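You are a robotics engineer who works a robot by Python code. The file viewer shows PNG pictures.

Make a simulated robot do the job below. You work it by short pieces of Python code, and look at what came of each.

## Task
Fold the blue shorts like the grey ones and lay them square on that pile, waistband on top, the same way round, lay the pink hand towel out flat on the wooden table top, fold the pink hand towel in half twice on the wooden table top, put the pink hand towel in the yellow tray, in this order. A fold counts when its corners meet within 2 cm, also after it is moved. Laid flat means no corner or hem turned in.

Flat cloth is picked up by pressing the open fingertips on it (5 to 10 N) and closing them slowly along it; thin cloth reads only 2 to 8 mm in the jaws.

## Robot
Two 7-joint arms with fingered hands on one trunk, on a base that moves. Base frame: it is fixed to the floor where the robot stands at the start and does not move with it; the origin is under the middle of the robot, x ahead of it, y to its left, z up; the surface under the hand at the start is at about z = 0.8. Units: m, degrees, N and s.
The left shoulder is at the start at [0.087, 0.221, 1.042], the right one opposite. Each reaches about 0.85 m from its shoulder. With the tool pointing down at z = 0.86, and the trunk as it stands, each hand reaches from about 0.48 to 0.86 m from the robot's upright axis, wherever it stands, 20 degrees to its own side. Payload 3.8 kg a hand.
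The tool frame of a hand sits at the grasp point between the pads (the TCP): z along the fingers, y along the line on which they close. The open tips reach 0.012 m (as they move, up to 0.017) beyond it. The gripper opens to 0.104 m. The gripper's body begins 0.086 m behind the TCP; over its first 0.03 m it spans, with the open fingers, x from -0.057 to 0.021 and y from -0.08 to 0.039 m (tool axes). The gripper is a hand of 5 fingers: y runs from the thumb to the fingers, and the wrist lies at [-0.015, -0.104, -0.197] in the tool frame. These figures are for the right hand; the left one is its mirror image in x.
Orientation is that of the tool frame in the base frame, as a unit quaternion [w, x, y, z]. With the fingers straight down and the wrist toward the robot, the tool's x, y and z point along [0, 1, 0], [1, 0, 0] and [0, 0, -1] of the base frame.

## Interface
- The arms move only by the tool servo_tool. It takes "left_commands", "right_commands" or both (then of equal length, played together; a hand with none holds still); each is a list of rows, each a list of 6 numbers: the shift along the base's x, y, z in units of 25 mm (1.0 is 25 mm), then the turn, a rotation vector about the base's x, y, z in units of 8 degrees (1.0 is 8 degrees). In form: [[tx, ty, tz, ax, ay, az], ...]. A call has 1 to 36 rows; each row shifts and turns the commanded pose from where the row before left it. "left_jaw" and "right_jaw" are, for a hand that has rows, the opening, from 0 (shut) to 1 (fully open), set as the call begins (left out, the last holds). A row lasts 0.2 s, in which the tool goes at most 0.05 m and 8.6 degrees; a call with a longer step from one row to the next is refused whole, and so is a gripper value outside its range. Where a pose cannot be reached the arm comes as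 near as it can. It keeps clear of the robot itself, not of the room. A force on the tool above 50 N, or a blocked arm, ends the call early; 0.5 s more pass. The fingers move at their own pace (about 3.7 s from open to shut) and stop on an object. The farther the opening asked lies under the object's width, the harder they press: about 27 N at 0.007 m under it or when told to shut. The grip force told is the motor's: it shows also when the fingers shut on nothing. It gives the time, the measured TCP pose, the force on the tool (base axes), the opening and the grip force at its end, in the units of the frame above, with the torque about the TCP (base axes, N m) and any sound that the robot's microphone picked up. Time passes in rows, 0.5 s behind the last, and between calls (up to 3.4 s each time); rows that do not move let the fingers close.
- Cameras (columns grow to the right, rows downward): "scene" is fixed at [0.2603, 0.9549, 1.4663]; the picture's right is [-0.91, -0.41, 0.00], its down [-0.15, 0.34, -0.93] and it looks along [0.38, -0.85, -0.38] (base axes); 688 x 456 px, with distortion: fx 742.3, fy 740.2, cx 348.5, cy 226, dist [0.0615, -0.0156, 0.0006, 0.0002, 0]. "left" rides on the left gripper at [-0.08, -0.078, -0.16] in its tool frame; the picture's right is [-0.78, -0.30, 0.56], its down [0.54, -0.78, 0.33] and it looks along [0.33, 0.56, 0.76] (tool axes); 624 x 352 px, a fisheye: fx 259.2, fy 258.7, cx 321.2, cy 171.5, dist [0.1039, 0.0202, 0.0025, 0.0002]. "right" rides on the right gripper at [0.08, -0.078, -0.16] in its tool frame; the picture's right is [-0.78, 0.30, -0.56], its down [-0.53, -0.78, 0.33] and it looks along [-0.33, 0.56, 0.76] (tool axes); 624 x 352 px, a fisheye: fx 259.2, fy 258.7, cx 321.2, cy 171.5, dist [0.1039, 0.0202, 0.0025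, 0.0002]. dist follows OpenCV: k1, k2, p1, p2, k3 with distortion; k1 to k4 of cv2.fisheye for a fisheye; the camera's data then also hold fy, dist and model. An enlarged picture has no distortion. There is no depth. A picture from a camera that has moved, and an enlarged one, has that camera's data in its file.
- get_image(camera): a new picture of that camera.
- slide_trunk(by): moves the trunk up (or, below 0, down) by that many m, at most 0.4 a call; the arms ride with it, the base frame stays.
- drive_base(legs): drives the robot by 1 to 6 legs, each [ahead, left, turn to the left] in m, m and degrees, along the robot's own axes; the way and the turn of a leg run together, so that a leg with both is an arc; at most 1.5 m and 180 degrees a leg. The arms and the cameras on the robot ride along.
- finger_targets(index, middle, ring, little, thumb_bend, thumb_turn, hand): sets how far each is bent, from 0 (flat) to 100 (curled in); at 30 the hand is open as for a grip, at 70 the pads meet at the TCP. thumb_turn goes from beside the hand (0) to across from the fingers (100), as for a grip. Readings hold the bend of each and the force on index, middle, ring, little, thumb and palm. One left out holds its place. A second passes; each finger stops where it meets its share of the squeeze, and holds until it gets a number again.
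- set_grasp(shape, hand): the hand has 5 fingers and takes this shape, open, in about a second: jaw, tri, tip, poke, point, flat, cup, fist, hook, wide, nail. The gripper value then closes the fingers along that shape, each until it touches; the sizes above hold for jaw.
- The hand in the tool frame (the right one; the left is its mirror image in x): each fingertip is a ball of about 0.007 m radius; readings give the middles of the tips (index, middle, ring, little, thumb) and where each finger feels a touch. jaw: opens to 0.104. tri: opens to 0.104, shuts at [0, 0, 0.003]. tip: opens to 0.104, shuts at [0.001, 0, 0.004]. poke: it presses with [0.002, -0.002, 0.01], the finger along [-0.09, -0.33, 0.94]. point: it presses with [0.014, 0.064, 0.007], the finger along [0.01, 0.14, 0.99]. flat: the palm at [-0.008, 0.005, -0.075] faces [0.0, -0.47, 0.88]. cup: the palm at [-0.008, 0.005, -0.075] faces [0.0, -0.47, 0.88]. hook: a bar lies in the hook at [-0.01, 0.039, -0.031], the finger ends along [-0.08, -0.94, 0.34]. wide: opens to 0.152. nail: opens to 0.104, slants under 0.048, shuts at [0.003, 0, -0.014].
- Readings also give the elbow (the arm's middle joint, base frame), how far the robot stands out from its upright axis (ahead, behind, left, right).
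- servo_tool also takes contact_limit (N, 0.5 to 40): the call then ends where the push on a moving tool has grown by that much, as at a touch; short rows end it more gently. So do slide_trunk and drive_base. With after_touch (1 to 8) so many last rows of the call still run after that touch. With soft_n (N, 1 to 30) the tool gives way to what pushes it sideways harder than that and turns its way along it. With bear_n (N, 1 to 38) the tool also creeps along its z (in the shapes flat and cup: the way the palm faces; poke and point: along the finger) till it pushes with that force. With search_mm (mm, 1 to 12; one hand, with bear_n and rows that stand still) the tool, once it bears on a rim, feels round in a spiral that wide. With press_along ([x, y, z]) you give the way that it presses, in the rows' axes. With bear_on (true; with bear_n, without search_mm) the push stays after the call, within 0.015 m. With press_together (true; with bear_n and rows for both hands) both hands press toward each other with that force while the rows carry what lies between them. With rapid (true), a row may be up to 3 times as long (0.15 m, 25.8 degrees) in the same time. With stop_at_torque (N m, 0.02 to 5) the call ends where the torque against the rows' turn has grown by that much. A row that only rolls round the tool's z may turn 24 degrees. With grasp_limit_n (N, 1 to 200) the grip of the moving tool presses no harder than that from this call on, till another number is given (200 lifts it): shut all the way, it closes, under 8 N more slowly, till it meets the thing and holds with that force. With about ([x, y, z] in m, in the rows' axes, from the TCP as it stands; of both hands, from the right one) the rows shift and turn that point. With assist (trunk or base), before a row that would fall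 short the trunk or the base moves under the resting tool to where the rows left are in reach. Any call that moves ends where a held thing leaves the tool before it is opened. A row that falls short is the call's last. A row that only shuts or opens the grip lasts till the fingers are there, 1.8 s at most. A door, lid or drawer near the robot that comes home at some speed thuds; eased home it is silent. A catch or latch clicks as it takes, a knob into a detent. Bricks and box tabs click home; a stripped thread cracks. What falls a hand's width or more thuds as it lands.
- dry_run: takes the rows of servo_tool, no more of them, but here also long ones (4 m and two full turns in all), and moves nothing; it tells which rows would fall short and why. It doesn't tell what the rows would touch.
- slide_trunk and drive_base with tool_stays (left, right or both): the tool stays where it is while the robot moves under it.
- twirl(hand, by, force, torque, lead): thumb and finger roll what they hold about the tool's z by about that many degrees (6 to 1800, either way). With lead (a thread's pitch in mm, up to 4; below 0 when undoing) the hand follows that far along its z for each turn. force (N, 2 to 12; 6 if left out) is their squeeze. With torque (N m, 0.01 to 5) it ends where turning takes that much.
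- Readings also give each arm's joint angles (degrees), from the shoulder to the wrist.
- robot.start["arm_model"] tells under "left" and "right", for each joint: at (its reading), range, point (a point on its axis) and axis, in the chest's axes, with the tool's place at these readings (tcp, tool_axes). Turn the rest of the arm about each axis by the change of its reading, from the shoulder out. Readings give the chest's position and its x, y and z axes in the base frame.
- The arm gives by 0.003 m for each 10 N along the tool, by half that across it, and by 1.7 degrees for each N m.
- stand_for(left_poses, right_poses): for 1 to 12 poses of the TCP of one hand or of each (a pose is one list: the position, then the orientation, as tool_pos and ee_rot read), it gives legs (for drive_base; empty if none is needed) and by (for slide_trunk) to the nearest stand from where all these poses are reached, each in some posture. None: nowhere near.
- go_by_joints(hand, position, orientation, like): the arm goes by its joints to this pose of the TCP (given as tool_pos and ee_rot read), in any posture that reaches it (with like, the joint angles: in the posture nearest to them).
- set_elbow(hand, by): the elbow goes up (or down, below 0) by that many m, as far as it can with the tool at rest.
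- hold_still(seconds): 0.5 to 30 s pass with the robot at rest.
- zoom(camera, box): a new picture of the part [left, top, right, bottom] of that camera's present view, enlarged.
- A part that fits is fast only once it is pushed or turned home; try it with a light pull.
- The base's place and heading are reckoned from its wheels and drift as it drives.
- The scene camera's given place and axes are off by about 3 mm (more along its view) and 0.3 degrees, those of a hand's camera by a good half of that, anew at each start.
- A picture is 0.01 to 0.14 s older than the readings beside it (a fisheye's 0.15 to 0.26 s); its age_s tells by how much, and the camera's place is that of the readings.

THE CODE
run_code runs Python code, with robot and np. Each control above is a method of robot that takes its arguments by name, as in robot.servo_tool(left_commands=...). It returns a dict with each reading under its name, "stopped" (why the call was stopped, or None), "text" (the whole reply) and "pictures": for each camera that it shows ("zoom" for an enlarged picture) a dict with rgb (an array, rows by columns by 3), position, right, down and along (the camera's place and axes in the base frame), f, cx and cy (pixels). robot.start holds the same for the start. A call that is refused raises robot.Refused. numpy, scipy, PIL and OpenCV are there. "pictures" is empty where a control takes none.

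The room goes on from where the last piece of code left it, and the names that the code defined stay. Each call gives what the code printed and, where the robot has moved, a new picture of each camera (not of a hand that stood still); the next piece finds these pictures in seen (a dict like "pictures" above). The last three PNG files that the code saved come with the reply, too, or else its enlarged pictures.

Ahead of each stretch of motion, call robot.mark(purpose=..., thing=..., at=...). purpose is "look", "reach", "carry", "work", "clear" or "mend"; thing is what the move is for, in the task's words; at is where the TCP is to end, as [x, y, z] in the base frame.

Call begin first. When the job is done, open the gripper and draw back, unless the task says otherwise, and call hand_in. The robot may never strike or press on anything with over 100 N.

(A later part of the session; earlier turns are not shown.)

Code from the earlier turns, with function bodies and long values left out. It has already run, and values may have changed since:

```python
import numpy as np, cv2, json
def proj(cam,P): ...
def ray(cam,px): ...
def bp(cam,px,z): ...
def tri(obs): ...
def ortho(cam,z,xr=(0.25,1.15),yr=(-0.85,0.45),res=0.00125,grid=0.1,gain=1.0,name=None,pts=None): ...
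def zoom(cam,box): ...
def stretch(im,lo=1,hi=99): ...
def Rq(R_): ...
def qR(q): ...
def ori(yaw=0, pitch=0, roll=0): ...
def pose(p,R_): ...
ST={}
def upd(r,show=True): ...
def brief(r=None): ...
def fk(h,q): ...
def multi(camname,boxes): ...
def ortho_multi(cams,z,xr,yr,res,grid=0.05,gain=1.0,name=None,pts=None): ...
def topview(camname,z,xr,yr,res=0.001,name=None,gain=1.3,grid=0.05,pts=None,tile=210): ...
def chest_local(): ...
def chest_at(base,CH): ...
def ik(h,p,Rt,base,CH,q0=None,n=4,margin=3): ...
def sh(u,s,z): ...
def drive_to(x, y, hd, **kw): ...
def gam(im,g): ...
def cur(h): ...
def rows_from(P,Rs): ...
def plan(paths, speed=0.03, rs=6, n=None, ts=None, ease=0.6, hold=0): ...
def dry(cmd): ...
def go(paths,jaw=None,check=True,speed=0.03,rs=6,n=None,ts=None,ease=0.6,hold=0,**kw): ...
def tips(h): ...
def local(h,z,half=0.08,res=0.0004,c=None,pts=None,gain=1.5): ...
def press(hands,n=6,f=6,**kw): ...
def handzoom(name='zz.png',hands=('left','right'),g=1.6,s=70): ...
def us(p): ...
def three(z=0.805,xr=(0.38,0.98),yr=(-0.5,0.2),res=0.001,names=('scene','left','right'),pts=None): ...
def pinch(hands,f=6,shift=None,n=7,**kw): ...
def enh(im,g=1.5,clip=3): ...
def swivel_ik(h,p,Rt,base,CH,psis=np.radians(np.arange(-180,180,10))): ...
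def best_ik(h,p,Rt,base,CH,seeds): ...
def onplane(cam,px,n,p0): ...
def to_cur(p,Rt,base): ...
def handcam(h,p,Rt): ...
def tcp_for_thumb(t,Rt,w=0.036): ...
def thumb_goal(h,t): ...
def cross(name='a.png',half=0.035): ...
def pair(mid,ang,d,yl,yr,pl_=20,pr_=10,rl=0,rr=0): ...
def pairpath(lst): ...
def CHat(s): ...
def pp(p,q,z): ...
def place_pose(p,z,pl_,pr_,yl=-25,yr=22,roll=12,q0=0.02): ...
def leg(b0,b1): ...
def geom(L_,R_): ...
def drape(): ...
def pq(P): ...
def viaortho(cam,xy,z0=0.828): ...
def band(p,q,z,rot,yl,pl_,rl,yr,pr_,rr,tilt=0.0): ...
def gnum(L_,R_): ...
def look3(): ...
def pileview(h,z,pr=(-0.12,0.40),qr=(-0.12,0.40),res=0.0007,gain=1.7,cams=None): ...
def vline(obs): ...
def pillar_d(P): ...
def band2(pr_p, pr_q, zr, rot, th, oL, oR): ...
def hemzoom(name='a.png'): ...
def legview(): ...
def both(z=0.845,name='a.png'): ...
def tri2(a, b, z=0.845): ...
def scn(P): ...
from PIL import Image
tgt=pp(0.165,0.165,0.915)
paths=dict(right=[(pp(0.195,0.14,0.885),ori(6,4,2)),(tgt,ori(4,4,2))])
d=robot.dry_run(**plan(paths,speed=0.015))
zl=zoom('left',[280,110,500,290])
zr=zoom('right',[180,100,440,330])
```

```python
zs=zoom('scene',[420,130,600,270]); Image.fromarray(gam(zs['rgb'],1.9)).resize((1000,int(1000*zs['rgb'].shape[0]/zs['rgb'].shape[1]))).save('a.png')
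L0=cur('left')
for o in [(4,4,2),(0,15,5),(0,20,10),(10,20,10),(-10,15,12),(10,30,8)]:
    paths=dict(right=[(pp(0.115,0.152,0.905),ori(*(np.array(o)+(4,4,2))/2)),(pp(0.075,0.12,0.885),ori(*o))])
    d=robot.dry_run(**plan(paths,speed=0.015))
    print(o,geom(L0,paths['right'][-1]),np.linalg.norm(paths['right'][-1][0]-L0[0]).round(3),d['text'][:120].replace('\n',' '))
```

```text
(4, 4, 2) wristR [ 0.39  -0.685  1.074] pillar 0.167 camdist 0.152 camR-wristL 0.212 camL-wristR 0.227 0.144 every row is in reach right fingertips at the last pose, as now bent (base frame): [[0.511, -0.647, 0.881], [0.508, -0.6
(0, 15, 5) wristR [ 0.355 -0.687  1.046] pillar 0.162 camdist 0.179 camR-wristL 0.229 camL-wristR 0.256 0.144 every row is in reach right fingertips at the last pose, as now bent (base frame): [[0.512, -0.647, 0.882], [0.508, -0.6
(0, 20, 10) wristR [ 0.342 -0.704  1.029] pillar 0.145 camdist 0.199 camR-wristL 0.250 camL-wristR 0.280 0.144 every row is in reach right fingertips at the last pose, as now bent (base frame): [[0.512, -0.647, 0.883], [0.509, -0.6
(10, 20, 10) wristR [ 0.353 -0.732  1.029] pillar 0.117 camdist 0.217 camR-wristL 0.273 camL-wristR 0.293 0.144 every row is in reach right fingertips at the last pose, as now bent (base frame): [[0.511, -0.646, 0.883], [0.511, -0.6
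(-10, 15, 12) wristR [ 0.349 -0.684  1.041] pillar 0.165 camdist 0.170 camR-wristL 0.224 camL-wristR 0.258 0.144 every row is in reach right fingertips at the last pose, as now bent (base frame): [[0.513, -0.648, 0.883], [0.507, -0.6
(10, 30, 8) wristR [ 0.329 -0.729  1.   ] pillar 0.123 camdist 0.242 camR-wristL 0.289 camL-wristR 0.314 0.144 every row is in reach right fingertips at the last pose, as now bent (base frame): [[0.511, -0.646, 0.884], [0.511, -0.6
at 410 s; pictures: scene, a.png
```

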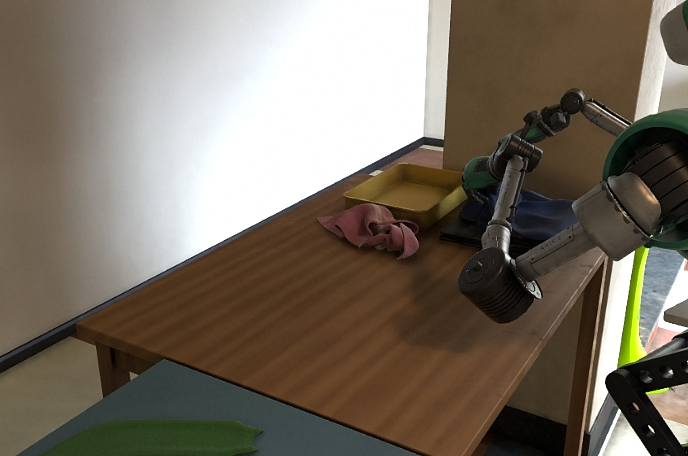

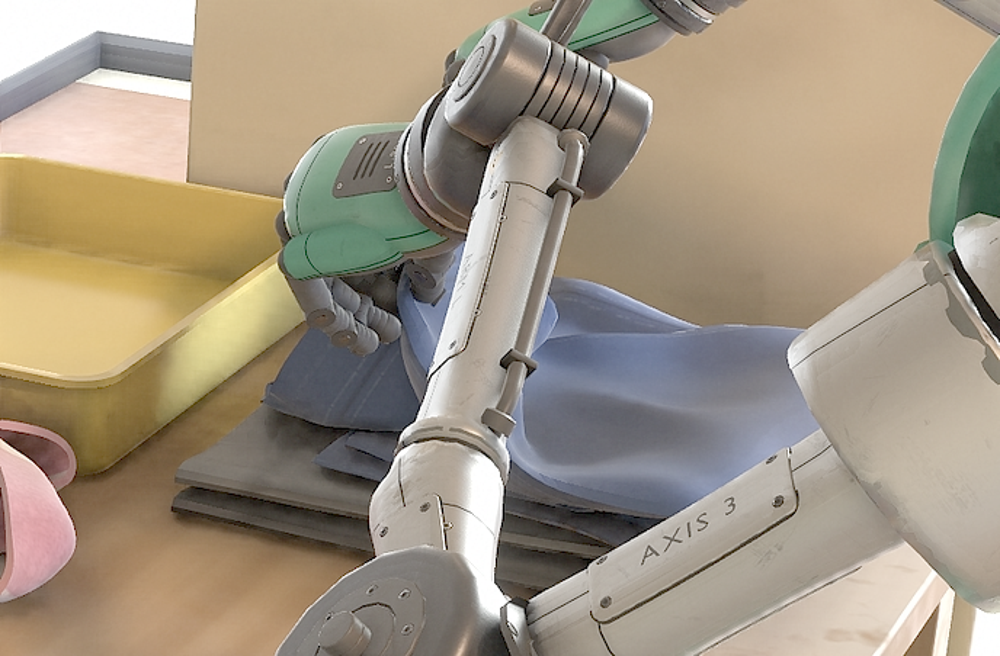

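```python
o=(0,20,10)
paths=dict(right=[(pp(0.115,0.152,0.908),ori(2,12,6)),(pp(0.075,0.122,0.89),ori(*o))])
robot.mark(purpose='mend',thing='blue shorts (outer waistband corner)',at=list(map(float,paths['right'][-1][0])))
go(paths,speed=0.015)
zl=zoom('left',[280,110,520,310]); zr=zoom('right',[150,60,420,310])
Image.fromarray(gam(zl['rgb'],1.8)).resize((1000,int(1000*zl['rgb'].shape[0]/zl['rgb'].shape[1]))).save('a.png')
Image.fromarray(gam(zr['rgb'],1.8)).resize((1000,int(1000*zr['rgb'].shape[0]/zr['rgb'].shape[1]))).save('b.png')
zs=zoom('scene',[420,130,600,270]); Image.fromarray(gam(zs['rgb'],1.9)).resize((1000,int(1000*zs['rgb'].shape[0]/zs['rgb'].shape[1]))).save('c.png')
```

```text
extra {"right joints allow a turn about the tool's z of": [90.0, -190.0], 'stops so far': 2}
left [ 0.6052 -0.5622  0.9304] F [-0.8, 0.3, 0.1] w 0.0 g 27.2 q [47.8, 28.1, -45.5, 114.0, 20.0, -71.1, 87.3] ff [0.1, 0.0, 0.0, 0.1, 0.0, 0.0]
right [ 0.5051 -0.6573  0.8901] F [0.1, 0.2, 0.4] w 0.0 g 27.4 q [21.5, 40.2, -15.1, 120.3, 51.6, -57.1, 6.1] ff [0.1, 0.0, 0.0, 0.0, 0.1, 0.0]
base [0.1113, -0.2916, -28.1] t 411.9
right err [-0.0002 -0.0003  0.0001] elbow [0.035, -0.7121, 0.917]
at 412 s; pictures: scene, right, a.png, b.png, c.png
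```

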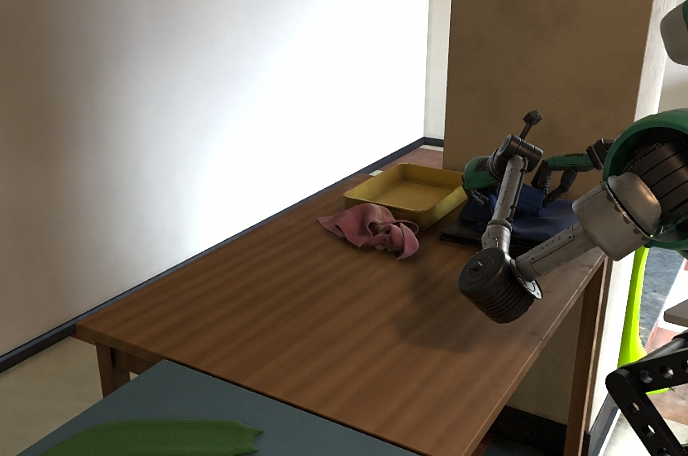

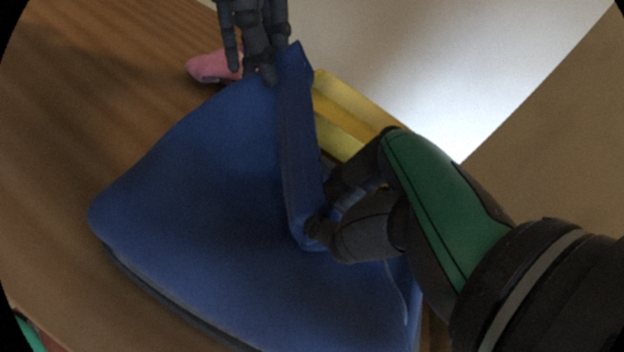

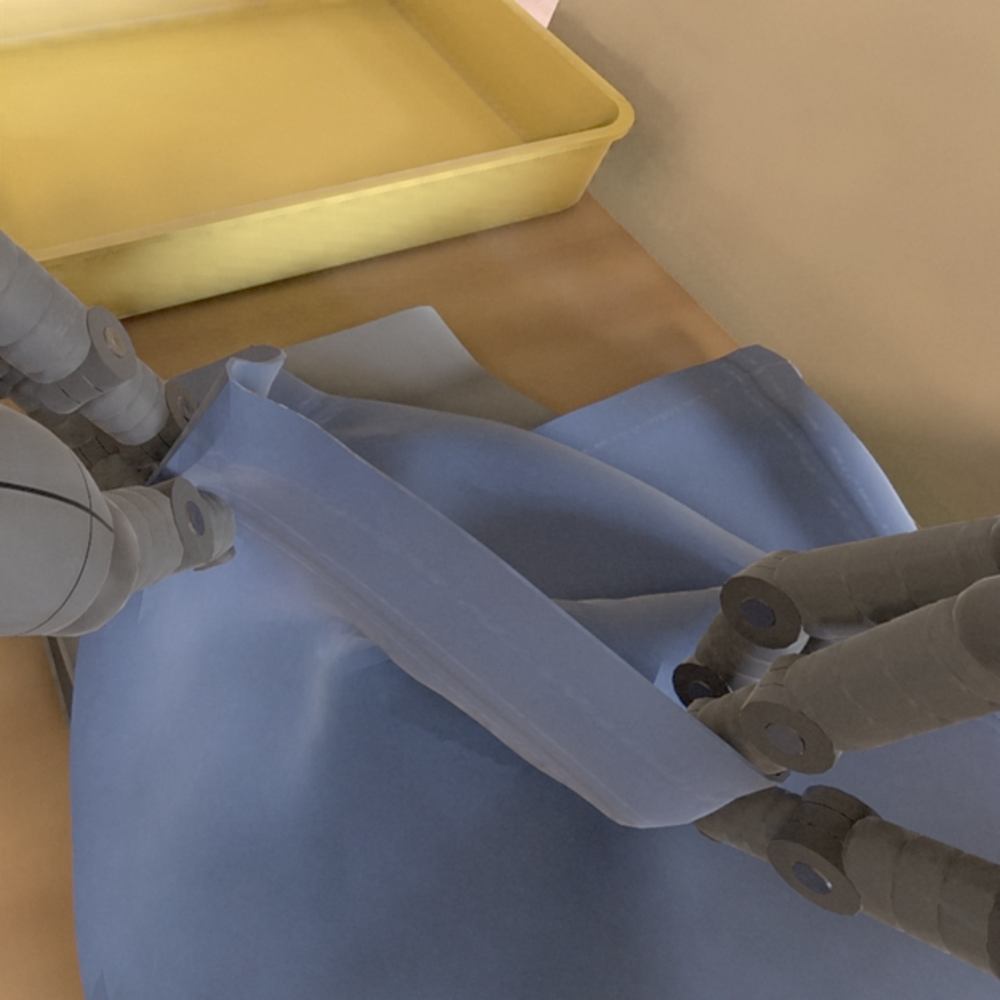

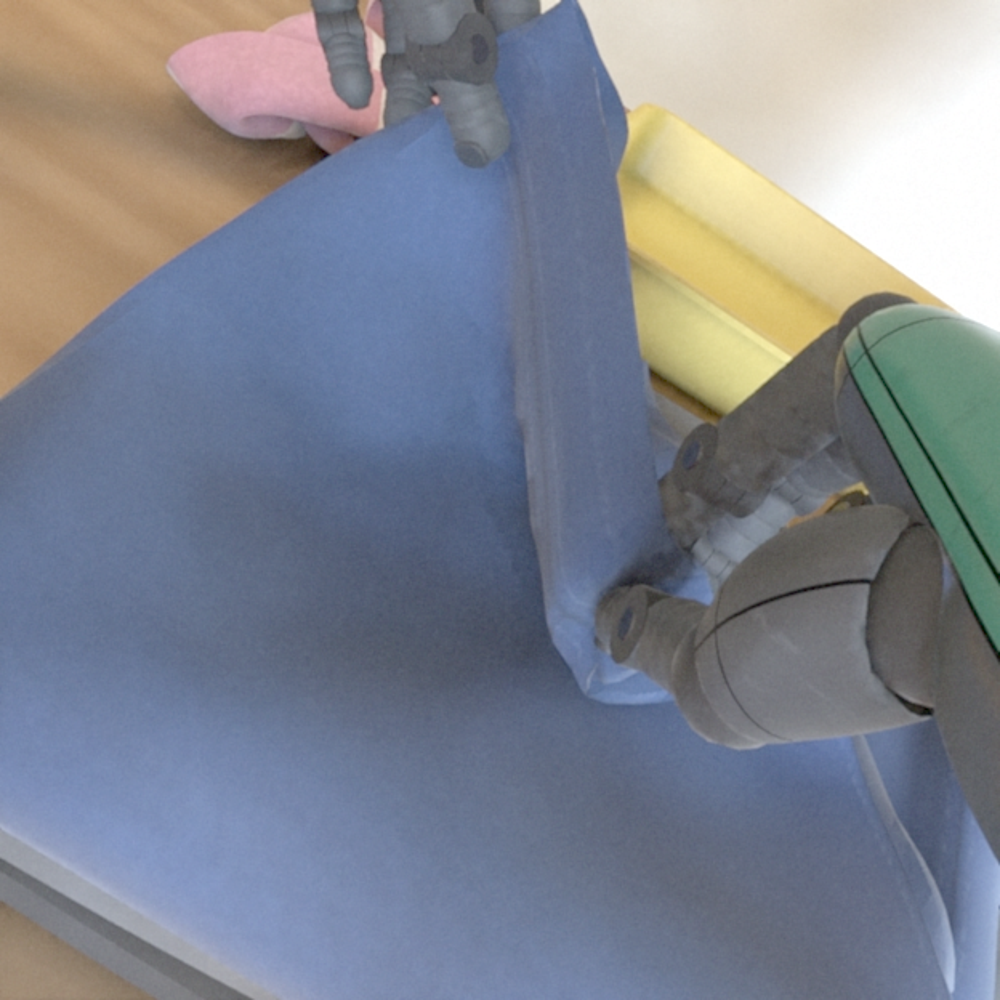

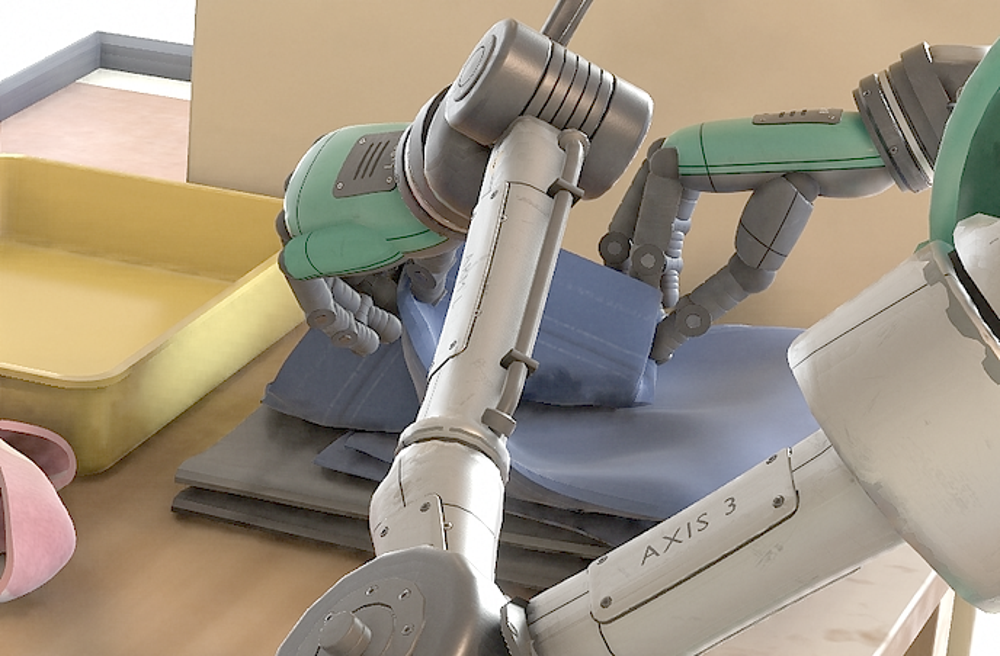

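```python
def sc(c,px,W=1000): s=c['rgb'].shape[1]/W; return (px[0]*s,px[1]*s)
for px in [(275,372),(325,395),(450,410),(560,445),(660,495),(760,550),(430,305),(555,600),(720,592)]:
    print(px,[tuple(pq(bp(zl,sc(zl,px),z))) for z in(0.83,0.845,0.86)])
for px in [(262,403),(270,388),(300,418),(350,427),(415,430),(305,340),(178,468),(318,460)]:
    print('scene',px,[tuple(pq(bp(zs,sc(zs,px),z))) for z in(0.828,0.84,0.86)])
z2=zoom('left',[320,160,440,250]); Image.fromarray(gam(z2['rgb'],1.9)).resize((1200,int(1200*z2['rgb'].shape[0]/z2['rgb'].shape[1]))).save('a.png')
z3=zoom('scene',[455,170,515,230]); Image.fromarray(gam(z3['rgb'],2.2)).resize((900,int(900*z3['rgb'].shape[0]/z3['rgb'].shape[1]))).save('b.png')
```

```text
(275, 372) [(np.float64(0.249), np.float64(0.104)), (np.float64(0.24), np.float64(0.096)), (np.float64(0.23), np.float64(0.089))]
(325, 395) [(np.float64(0.233), np.float64(0.117)), (np.float64(0.225), np.float64(0.109)), (np.float64(0.216), np.float64(0.1))]
(450, 410) [(np.float64(0.211), np.float64(0.158)), (np.float64(0.204), np.float64(0.148)), (np.float64(0.197), np.float64(0.137))]
(560, 445) [(np.float64(0.184), np.float64(0.189)), (np.float64(0.178), np.float64(0.176)), (np.float64(0.173), np.float64(0.164))]
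(660, 495) [(np.float64(0.154), np.float64(0.209)), (np.float64(0.15), np.float64(0.196)), (np.float64(0.146), np.float64(0.183))]
(760, 550) [(np.float64(0.125), np.float64(0.227)), (np.float64(0.123), np.float64(0.213)), (np.float64(0.12), np.float64(0.199))]
(430, 305) [(np.float64(0.259), np.float64(0.181)), (np.float64(0.249), np.float64(0.169)), (np.float64(0.239), np.float64(0.157))]
(555, 600) [(np.float64(0.136), np.float64(0.148)), (np.float64(0.133), np.float64(0.138)), (np.float64(0.13), np.float64(0.128))]
(720, 592) [(np.float64(0.119), np.float64(0.203)), (np.float64(0.117), np.float64(0.19)), (np.float64(0.114), np.float64(0.177))]
scene (262, 403) [(np.float64(0.251), np.float64(0.087)), (np.float64(0.24), np.float64(0.058)), (np.float64(0.221), np.float64(0.01))]
scene (270, 388) [(np.float64(0.255), np.float64(0.109)), (np.float64(0.244), np.float64(0.08)), (np.float64(0.226), np.float64(0.031))]
scene (300, 418) [(np.float64(0.227), np.float64(0.078)), (np.float64(0.216), np.float64(0.049)), (np.float64(0.199), np.float64(0.001))]
scene (350, 427) [(np.float64(0.201), np.float64(0.079)), (np.float64(0.191), np.float64(0.05)), (np.float64(0.174), np.float64(0.002))]
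scene (415, 430) [(np.float64(0.171), np.float64(0.091)), (np.float64(0.162), np.float64(0.062)), (np.float64(0.146), np.float64(0.013))]
scene (305, 340) [(np.float64(0.265), np.float64(0.184)), (np.float64(0.254), np.float64(0.153)), (np.float64(0.235), np.float64(0.102))]
scene (178, 468) [(np.float64(0.254), np.float64(-0.013)), (np.float64(0.243), np.float64(-0.04)), (np.float64(0.224), np.float64(-0.085))]
scene (318, 460) [(np.float64(0.199), np.float64(0.03)), (np.float64(0.189), np.float64(0.002)), (np.float64(0.172), np.float64(-0.044))]
at 412 s; pictures: a.png, b.png
```

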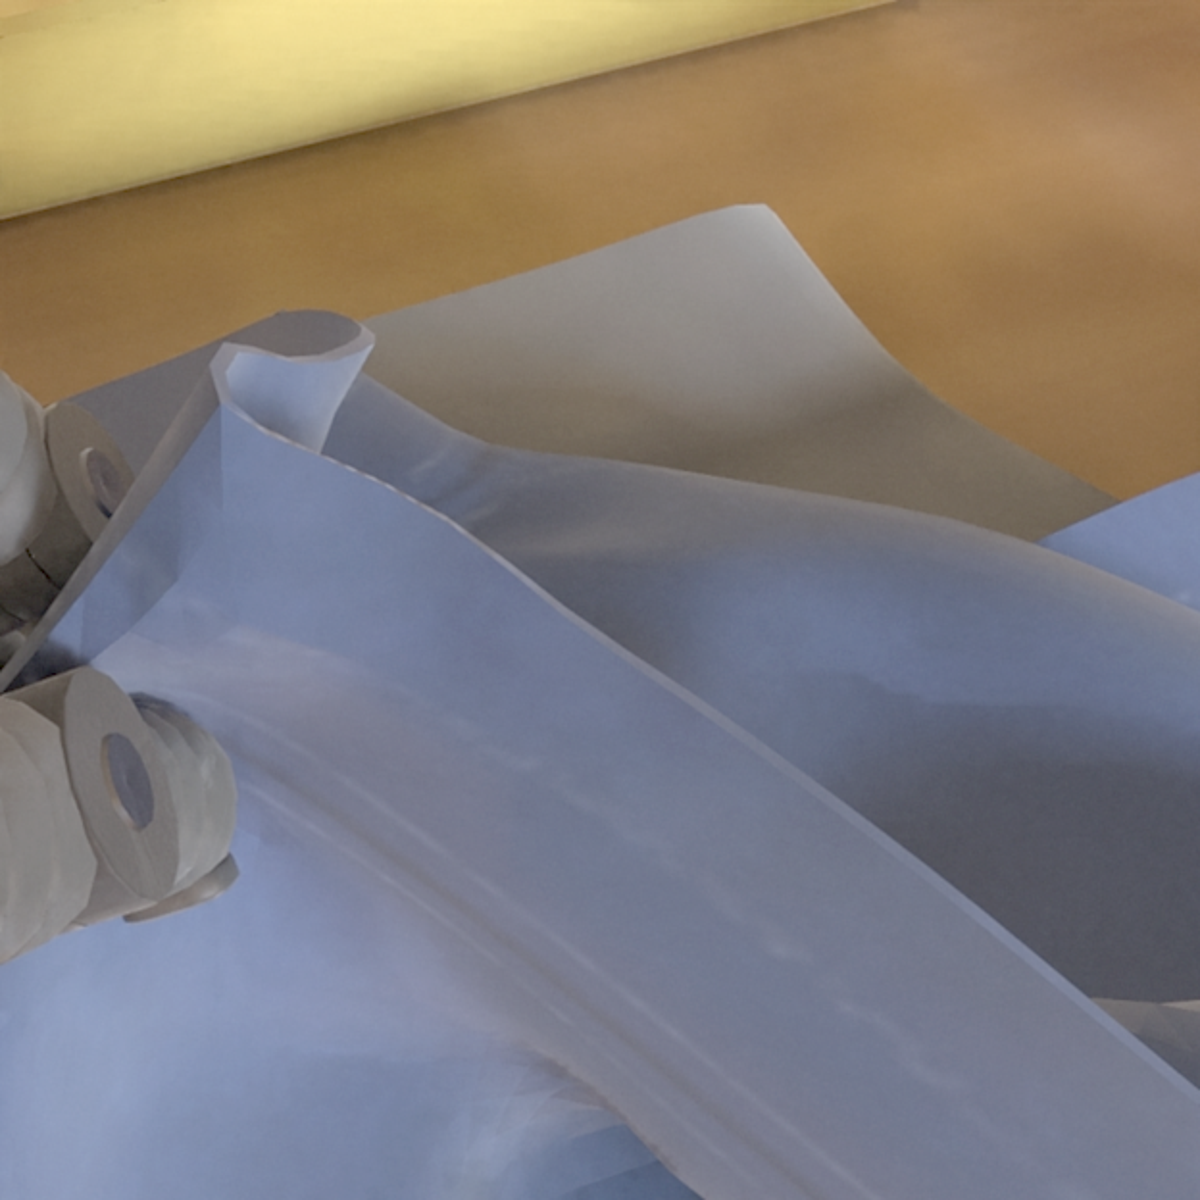

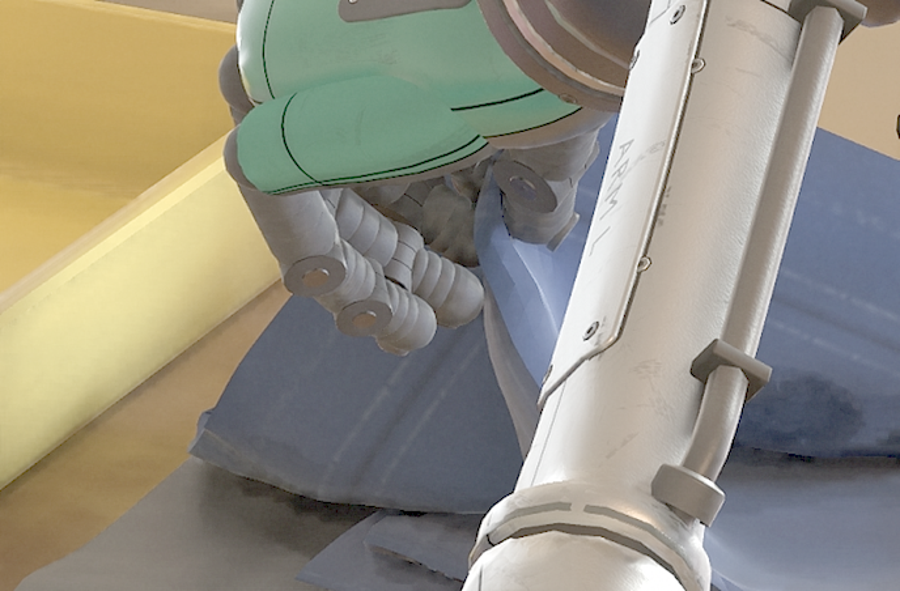

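```python
paths=dict(left=[(pp(0.182,-0.002,0.912),ori(-10,3,-42)),(pp(0.205,-0.012,0.882),ori(-10,3,-45))],
           right=[(pp(0.088,0.105,0.89),ori(0,20,11)),(pp(0.105,0.088,0.885),ori(0,20,12))])
print(geom(paths['left'][-1],paths['right'][-1]))
d=robot.dry_run(**plan(paths,speed=0.012)); print(d['text'][:500])
print(geom(paths['left'][-1],(pp(0.222,0.085,0.84),ori(5,4,5))))
print(geom(paths['left'][-1],(pp(0.222,0.085,0.84),ori(20,4,5))))
```

```text
wristR [ 0.376 -0.682  1.028] pillar 0.168 camdist 0.204 camR-wristL 0.265 camL-wristR 0.293
every row is in reach
left fingertips at the last pose, as now bent (base frame): [[0.654, -0.546, 0.883], [0.654, -0.533, 0.872], [0.653, -0.518, 0.863], [0.658, -0.499, 0.86], [0.64, -0.539, 0.88]]
right fingertips at the last pose, as now bent (base frame): [[0.546, -0.618, 0.884], [0.542, -0.636, 0.88], [0.541, -0.653, 0.878], [0.54, -0.67, 0.888], [0.534, -0.625, 0.881]]
wristR [ 0.541 -0.677  1.027] pillar 0.195 camdist 0.121 camR-wristL 0.207 camL-wristR 0.214
wristR [ 0.556 -0.705  1.027] pillar 0.170 camdist 0.147 camR-wristL 0.234 camL-wristR 0.241
at 412 s; pictures: scene
```

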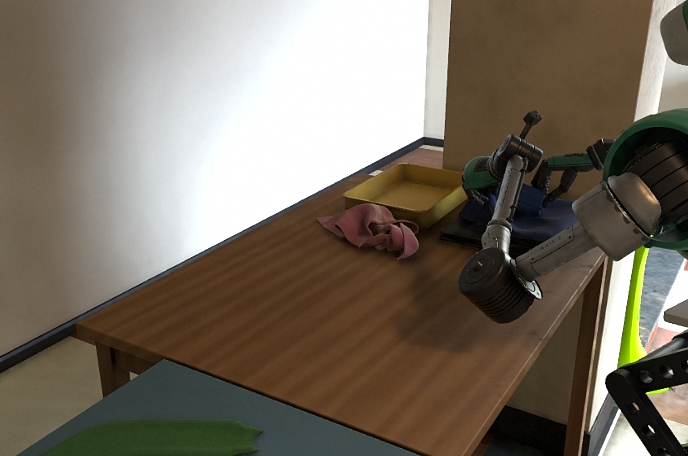

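```python
robot.mark(purpose='work',thing='blue shorts (waistband)',at=list(map(float,paths['left'][-1][0])))
go(paths,speed=0.012)
zl=zoom('left',[280,110,520,310]); zr=zoom('right',[150,60,420,310])
Image.fromarray(gam(zl['rgb'],1.8)).resize((1000,int(1000*zl['rgb'].shape[0]/zl['rgb'].shape[1]))).save('a.png')
Image.fromarray(gam(zr['rgb'],1.8)).resize((1000,int(1000*zr['rgb'].shape[0]/zr['rgb'].shape[1]))).save('b.png')
zs=zoom('scene',[420,130,600,270]); Image.fromarray(gam(zs['rgb'],1.9)).resize((1000,int(1000*zs['rgb'].shape[0]/zs['rgb'].shape[1]))).save('c.png')
```

```text
extra {"left joints allow a turn about the tool's z of": [50.0, -130.0], "right joints allow a turn about the tool's z of": [100.0, -190.0], 'stops so far': 2}
left [ 0.6485 -0.5366  0.882 ] F [-1.0, -0.2, 0.4] w 0.0 g 26.9 q [40.4, 33.9, -41.7, 108.5, 22.9, -54.2, 84.3] ff [0.1, 0.0, 0.1, 0.0, 0.0, 0.0]
right [ 0.5387 -0.626   0.8849] F [0.3, 0.4, 0.3] w 0.0 g 26.6 q [26.9, 33.8, -21.2, 116.3, 46.7, -58.1, 8.6] ff [0.0, 0.0, 0.0, 0.1, 0.0, 0.0]
base [0.1113, -0.2916, -28.1] t 413.9
left err [0.0003 0.0002 0.    ] elbow [0.4629, -0.0659, 0.9289]
right err [ 0.0001  0.0002 -0.0001] elbow [0.071, -0.6982, 0.9059]
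at 414 s; pictures: scene, right, left, a.png, b.png, c.png
```

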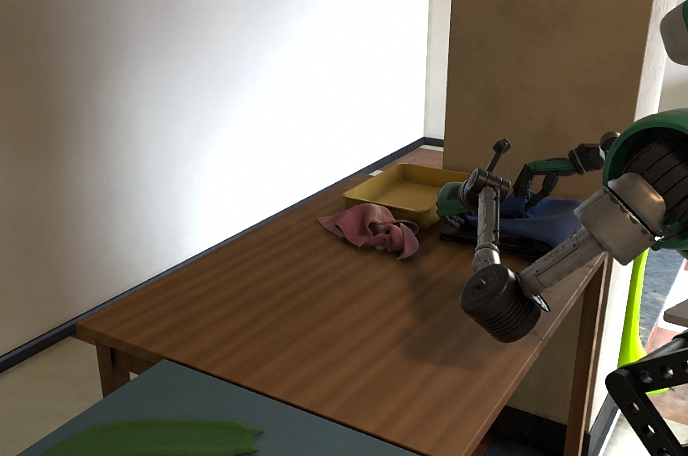

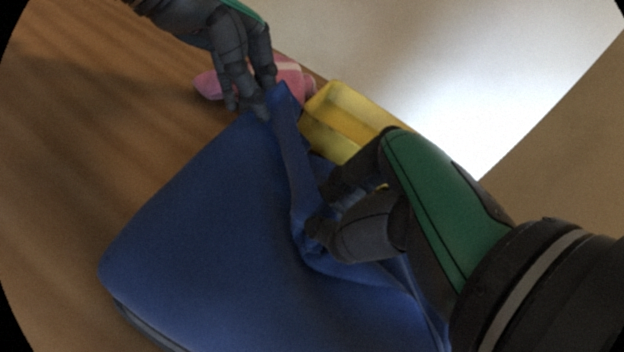

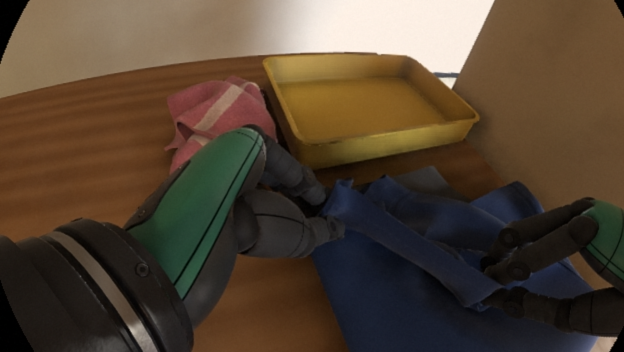

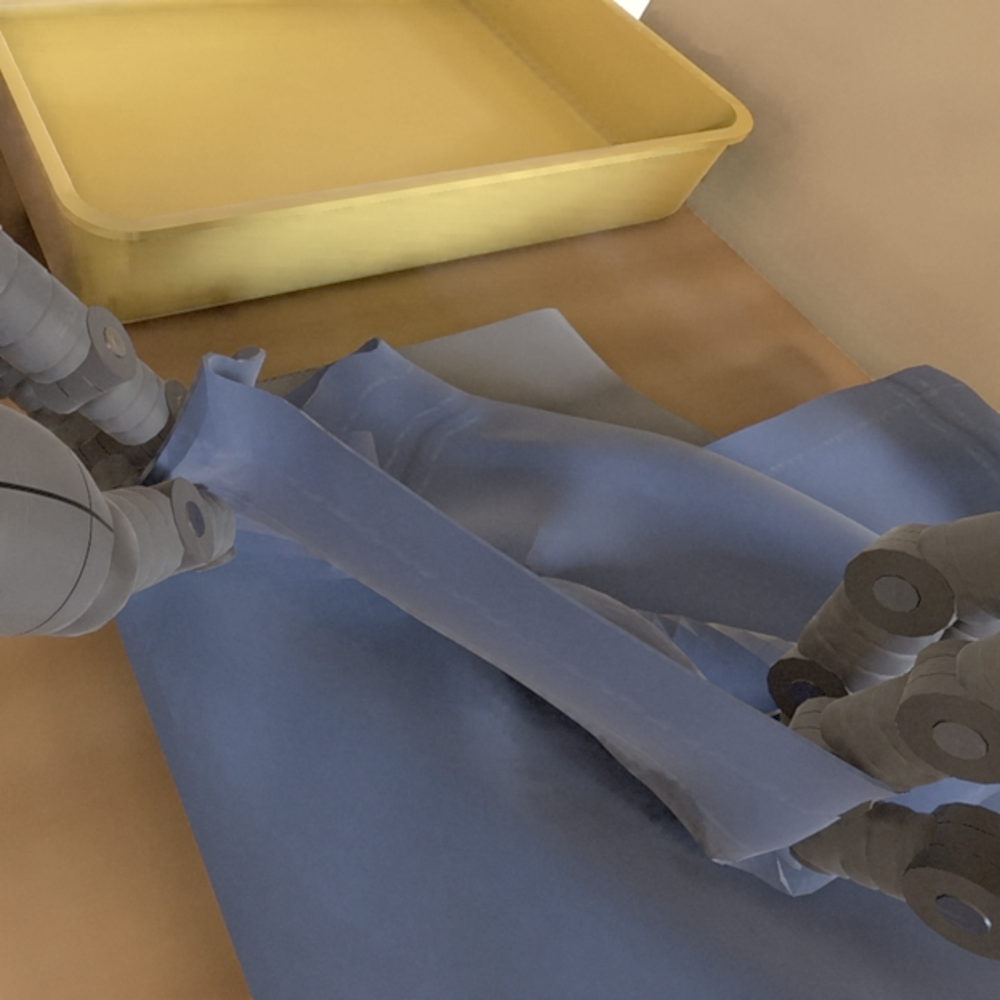

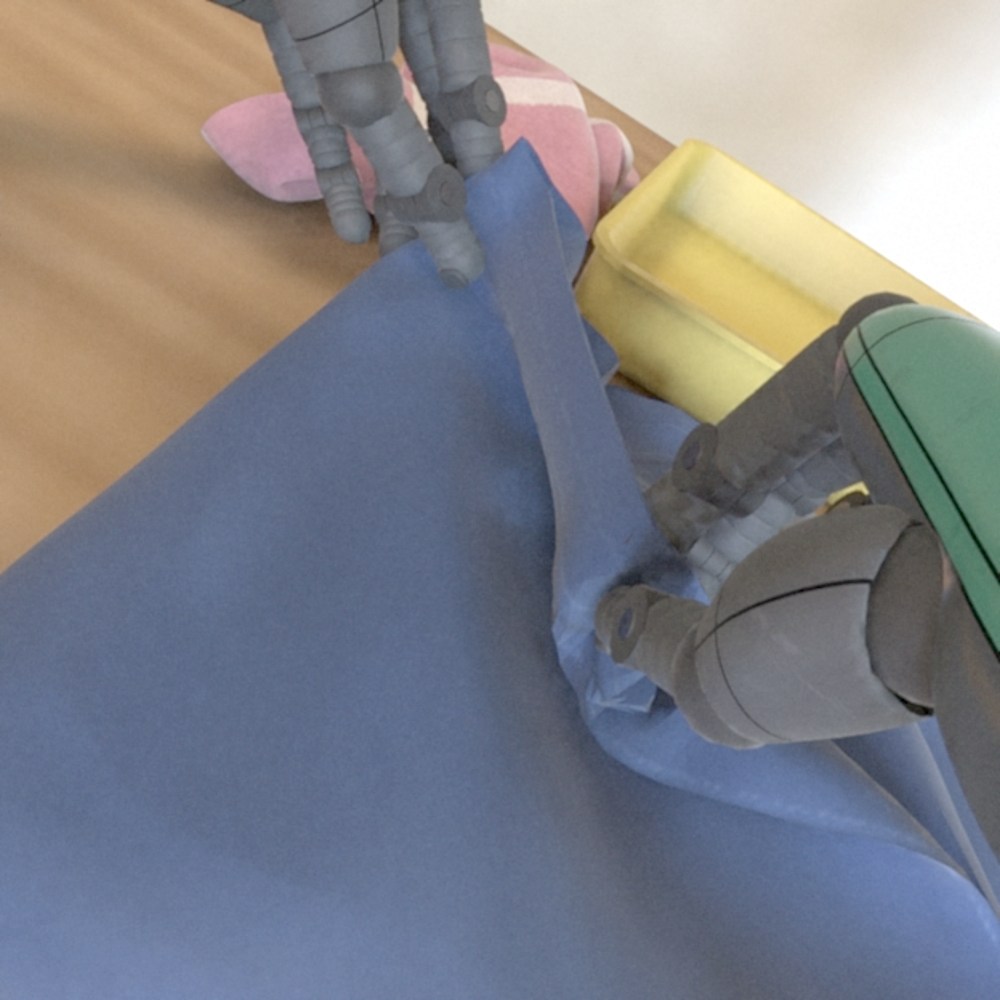

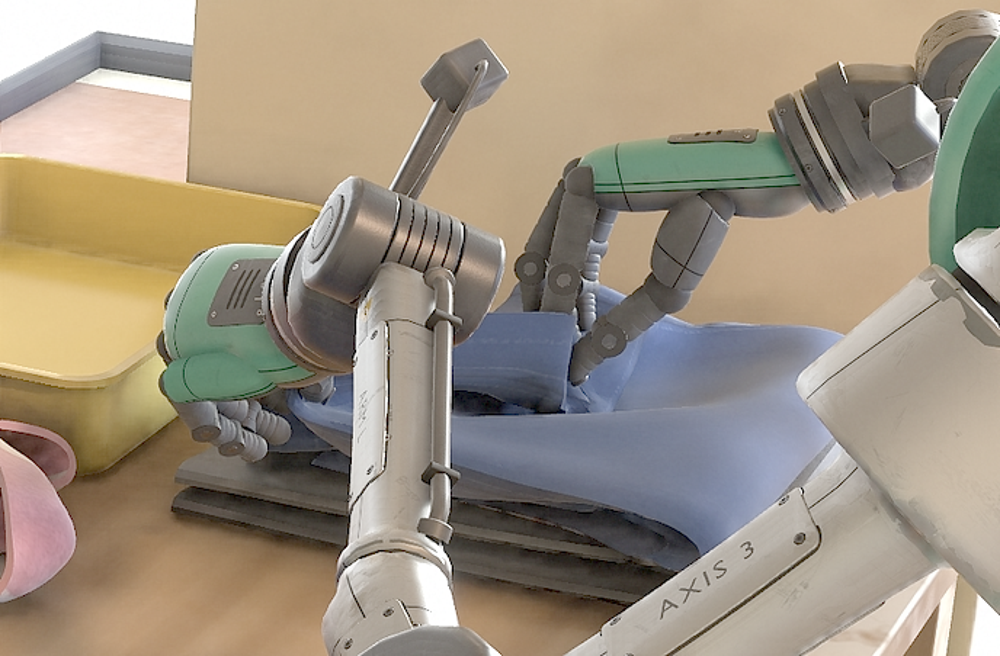

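```python
z2=zoom('left',[335,160,455,260]); Image.fromarray(gam(z2['rgb'],1.9)).resize((1200,int(1200*z2['rgb'].shape[0]/z2['rgb'].shape[1]))).save('a.png')
Image.fromarray(pileview('left',0.833,(0.08,0.32),(-0.04,0.30),0.0003,gain=2.2)).save('b.png')
```

```text
at 414 s; pictures: a.png, b.png
```

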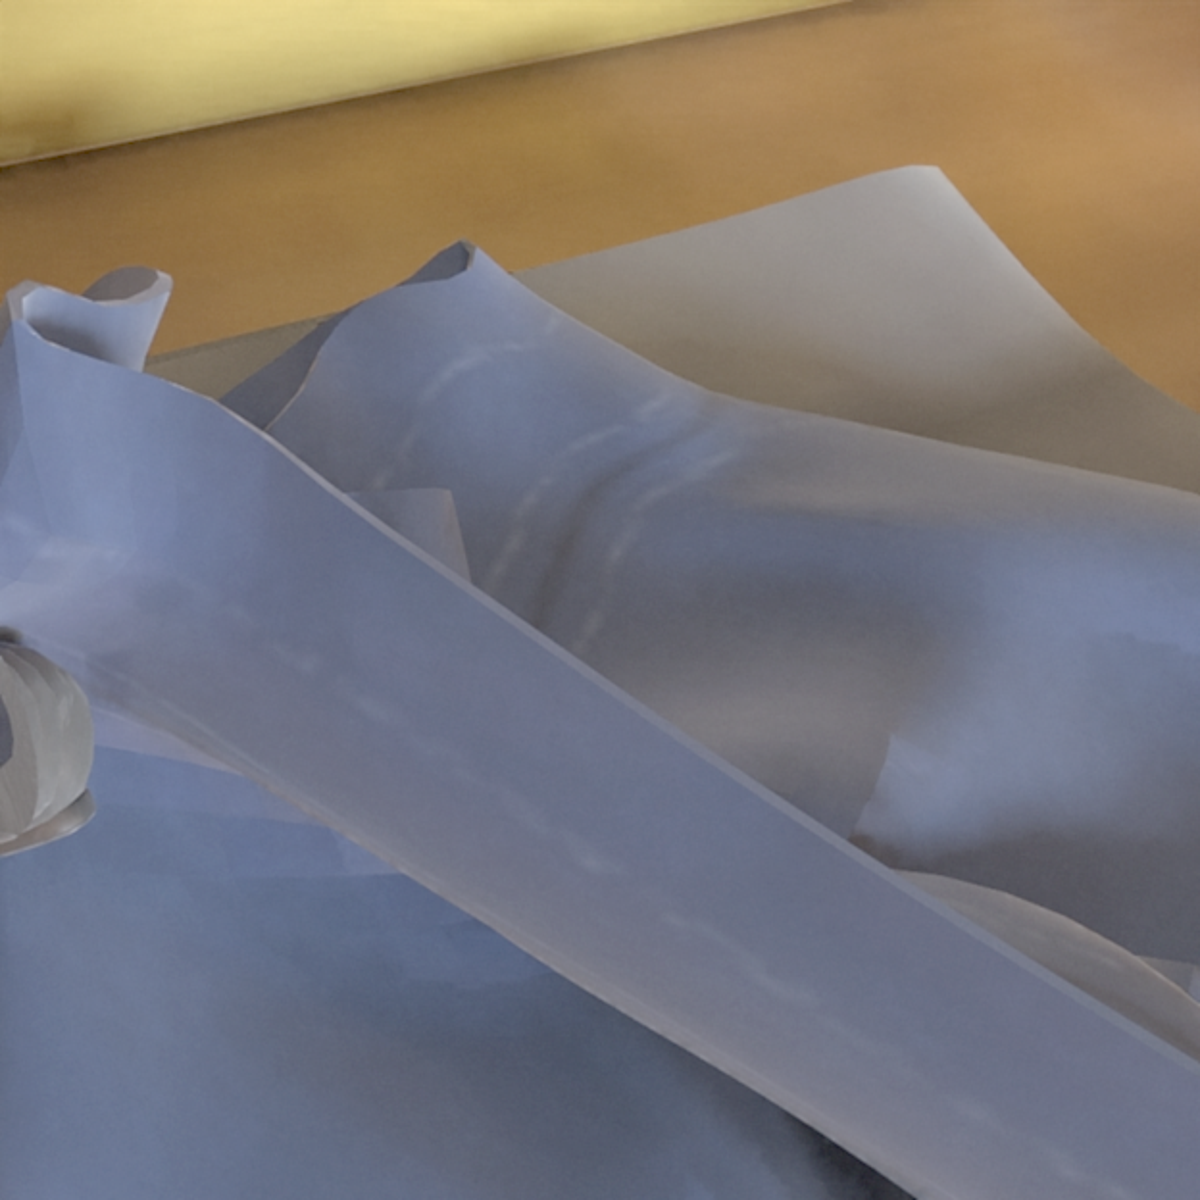

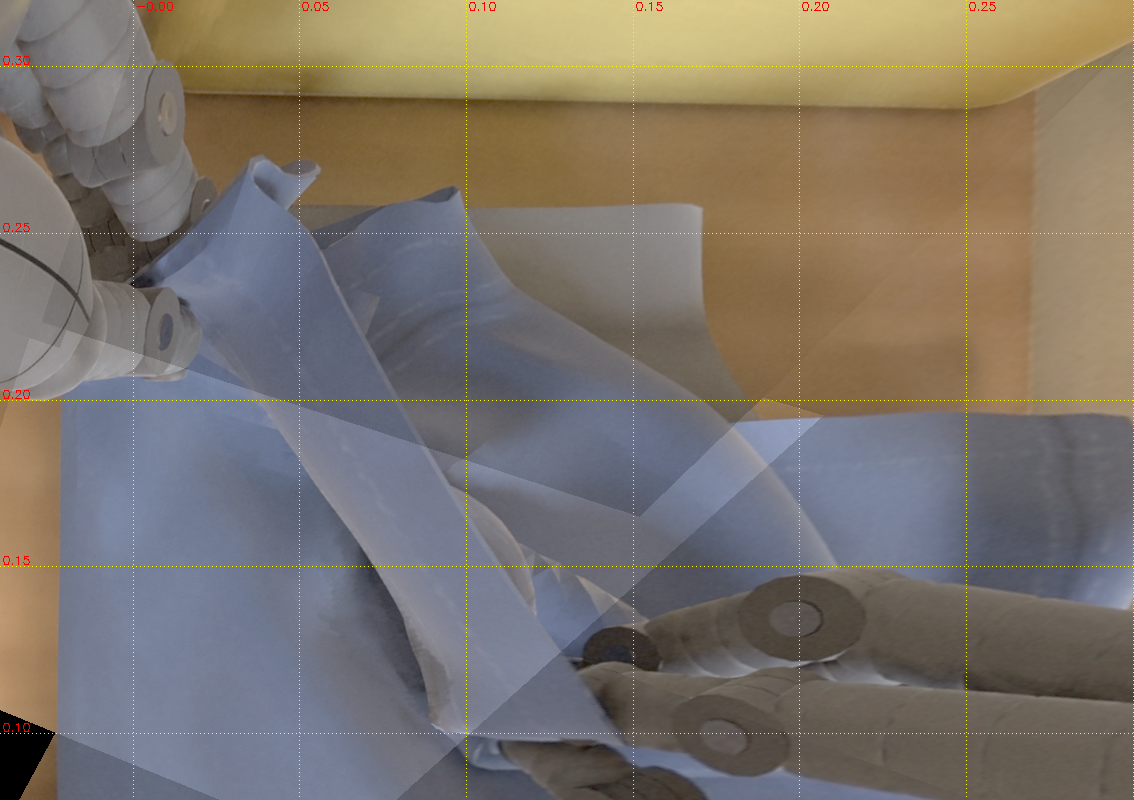

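```python
robot.mark(purpose='clear',thing='blue shorts (outer waistband corner)',at=list(map(float,pp(0.08,0.078,0.93))))
go(dict(right=[(pp(0.09,0.08,0.882),ori(0,20,12))]),jaw=dict(right=0.3),n=5,hold=1)
paths=dict(right=[(pp(0.085,0.085,0.925),ori(0,16,10)),(pp(0.15,0.11,0.935),ori(4,8,7)),(pp(0.225,0.105,0.89),ori(8,2,5))])
print(geom(cur('left'),paths['right'][-1]))
d=robot.dry_run(**plan(paths,speed=0.025)); print(d['text'][:300])
robot.mark(purpose='reach',thing='blue shorts (inner waistband corner)',at=list(map(float,paths['right'][-1][0])))
if 'every row is in reach' in d['text']: go(paths,speed=0.025)
zl=zoom('left',[300,130,480,290]); zr=zoom('right',[200,120,400,300])
Image.fromarray(gam(zl['rgb'],1.8)).resize((1000,int(1000*zl['rgb'].shape[0]/zl['rgb'].shape[1]))).save('a.png')
Image.fromarray(gam(zr['rgb'],1.8)).resize((1000,int(1000*zr['rgb'].shape[0]/zr['rgb'].shape[1]))).save('b.png')
```

```text
extra {"right joints allow a turn about the tool's z of": [100.0, -190.0], 'stops so far': 2}
left [ 0.6482 -0.5366  0.8821] F [-0.4, 0.1, 0.1] w 0.0 g 26.6 q [40.4, 33.9, -41.7, 108.6, 22.8, -54.3, 84.4] ff [0.0, 0.1, 0.0, 0.0, 0.1, 0.0]
right [ 0.5243 -0.6164  0.8821] F [0.0, 0.0, 0.1] w 0.0324 g 0.2 q [23.4, 34.9, -20.4, 119.9, 45.5, -57.1, 9.9] ff [0.0, 0.1, 0.0, 0.0, 0.0, 0.0]
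base [0.1113, -0.2916, -28.1] t 415.2
right err [-0.0002  0.0003  0.0001] elbow [0.0548, -0.6951, 0.9032]
wristR [ 0.551 -0.702  1.081] pillar 0.172 camdist 0.136 camR-wristL 0.236 camL-wristR 0.239
every row is in reach
right fingertips at the last pose, as now bent (base frame): [[0.679, -0.646, 0.887], [0.681, -0.662, 0.886], [0.683, -0.68, 0.888], [0.687, -0.694, 0.899], [0.633, -0.657, 0.886]]
extra {"right joints allow a turn about the tool's z of": [110.0, -50.0], 'stops so far': 2}
left [ 0.6483 -0.5367  0.882 ] F [-0.5, 0.0, 0.1] w 0.0 g 27.2 q [40.4, 33.8, -41.7, 108.6, 22.7, -54.3, 84.4] ff [0.0, 0.0, 0.0, 0.0, 0.0, 0.1]
right [ 0.6568 -0.6552  0.8894] F [-0.1, 0.0, 0.1] w 0.0324 g 0.1 q [62.9, 16.2, -35.9, 72.4, 49.0, -73.2, -5.2] ff [0.1, 0.1, 0.1, 0.0, 0.1, 0.1]
base [0.1113, -0.2916, -28.1] t 417.7
right err [ 0.0006  0.     -0.0006] elbow [0.2378, -0.6859, 0.9851]
at 418 s; pictures: scene, right, a.png, b.png
```

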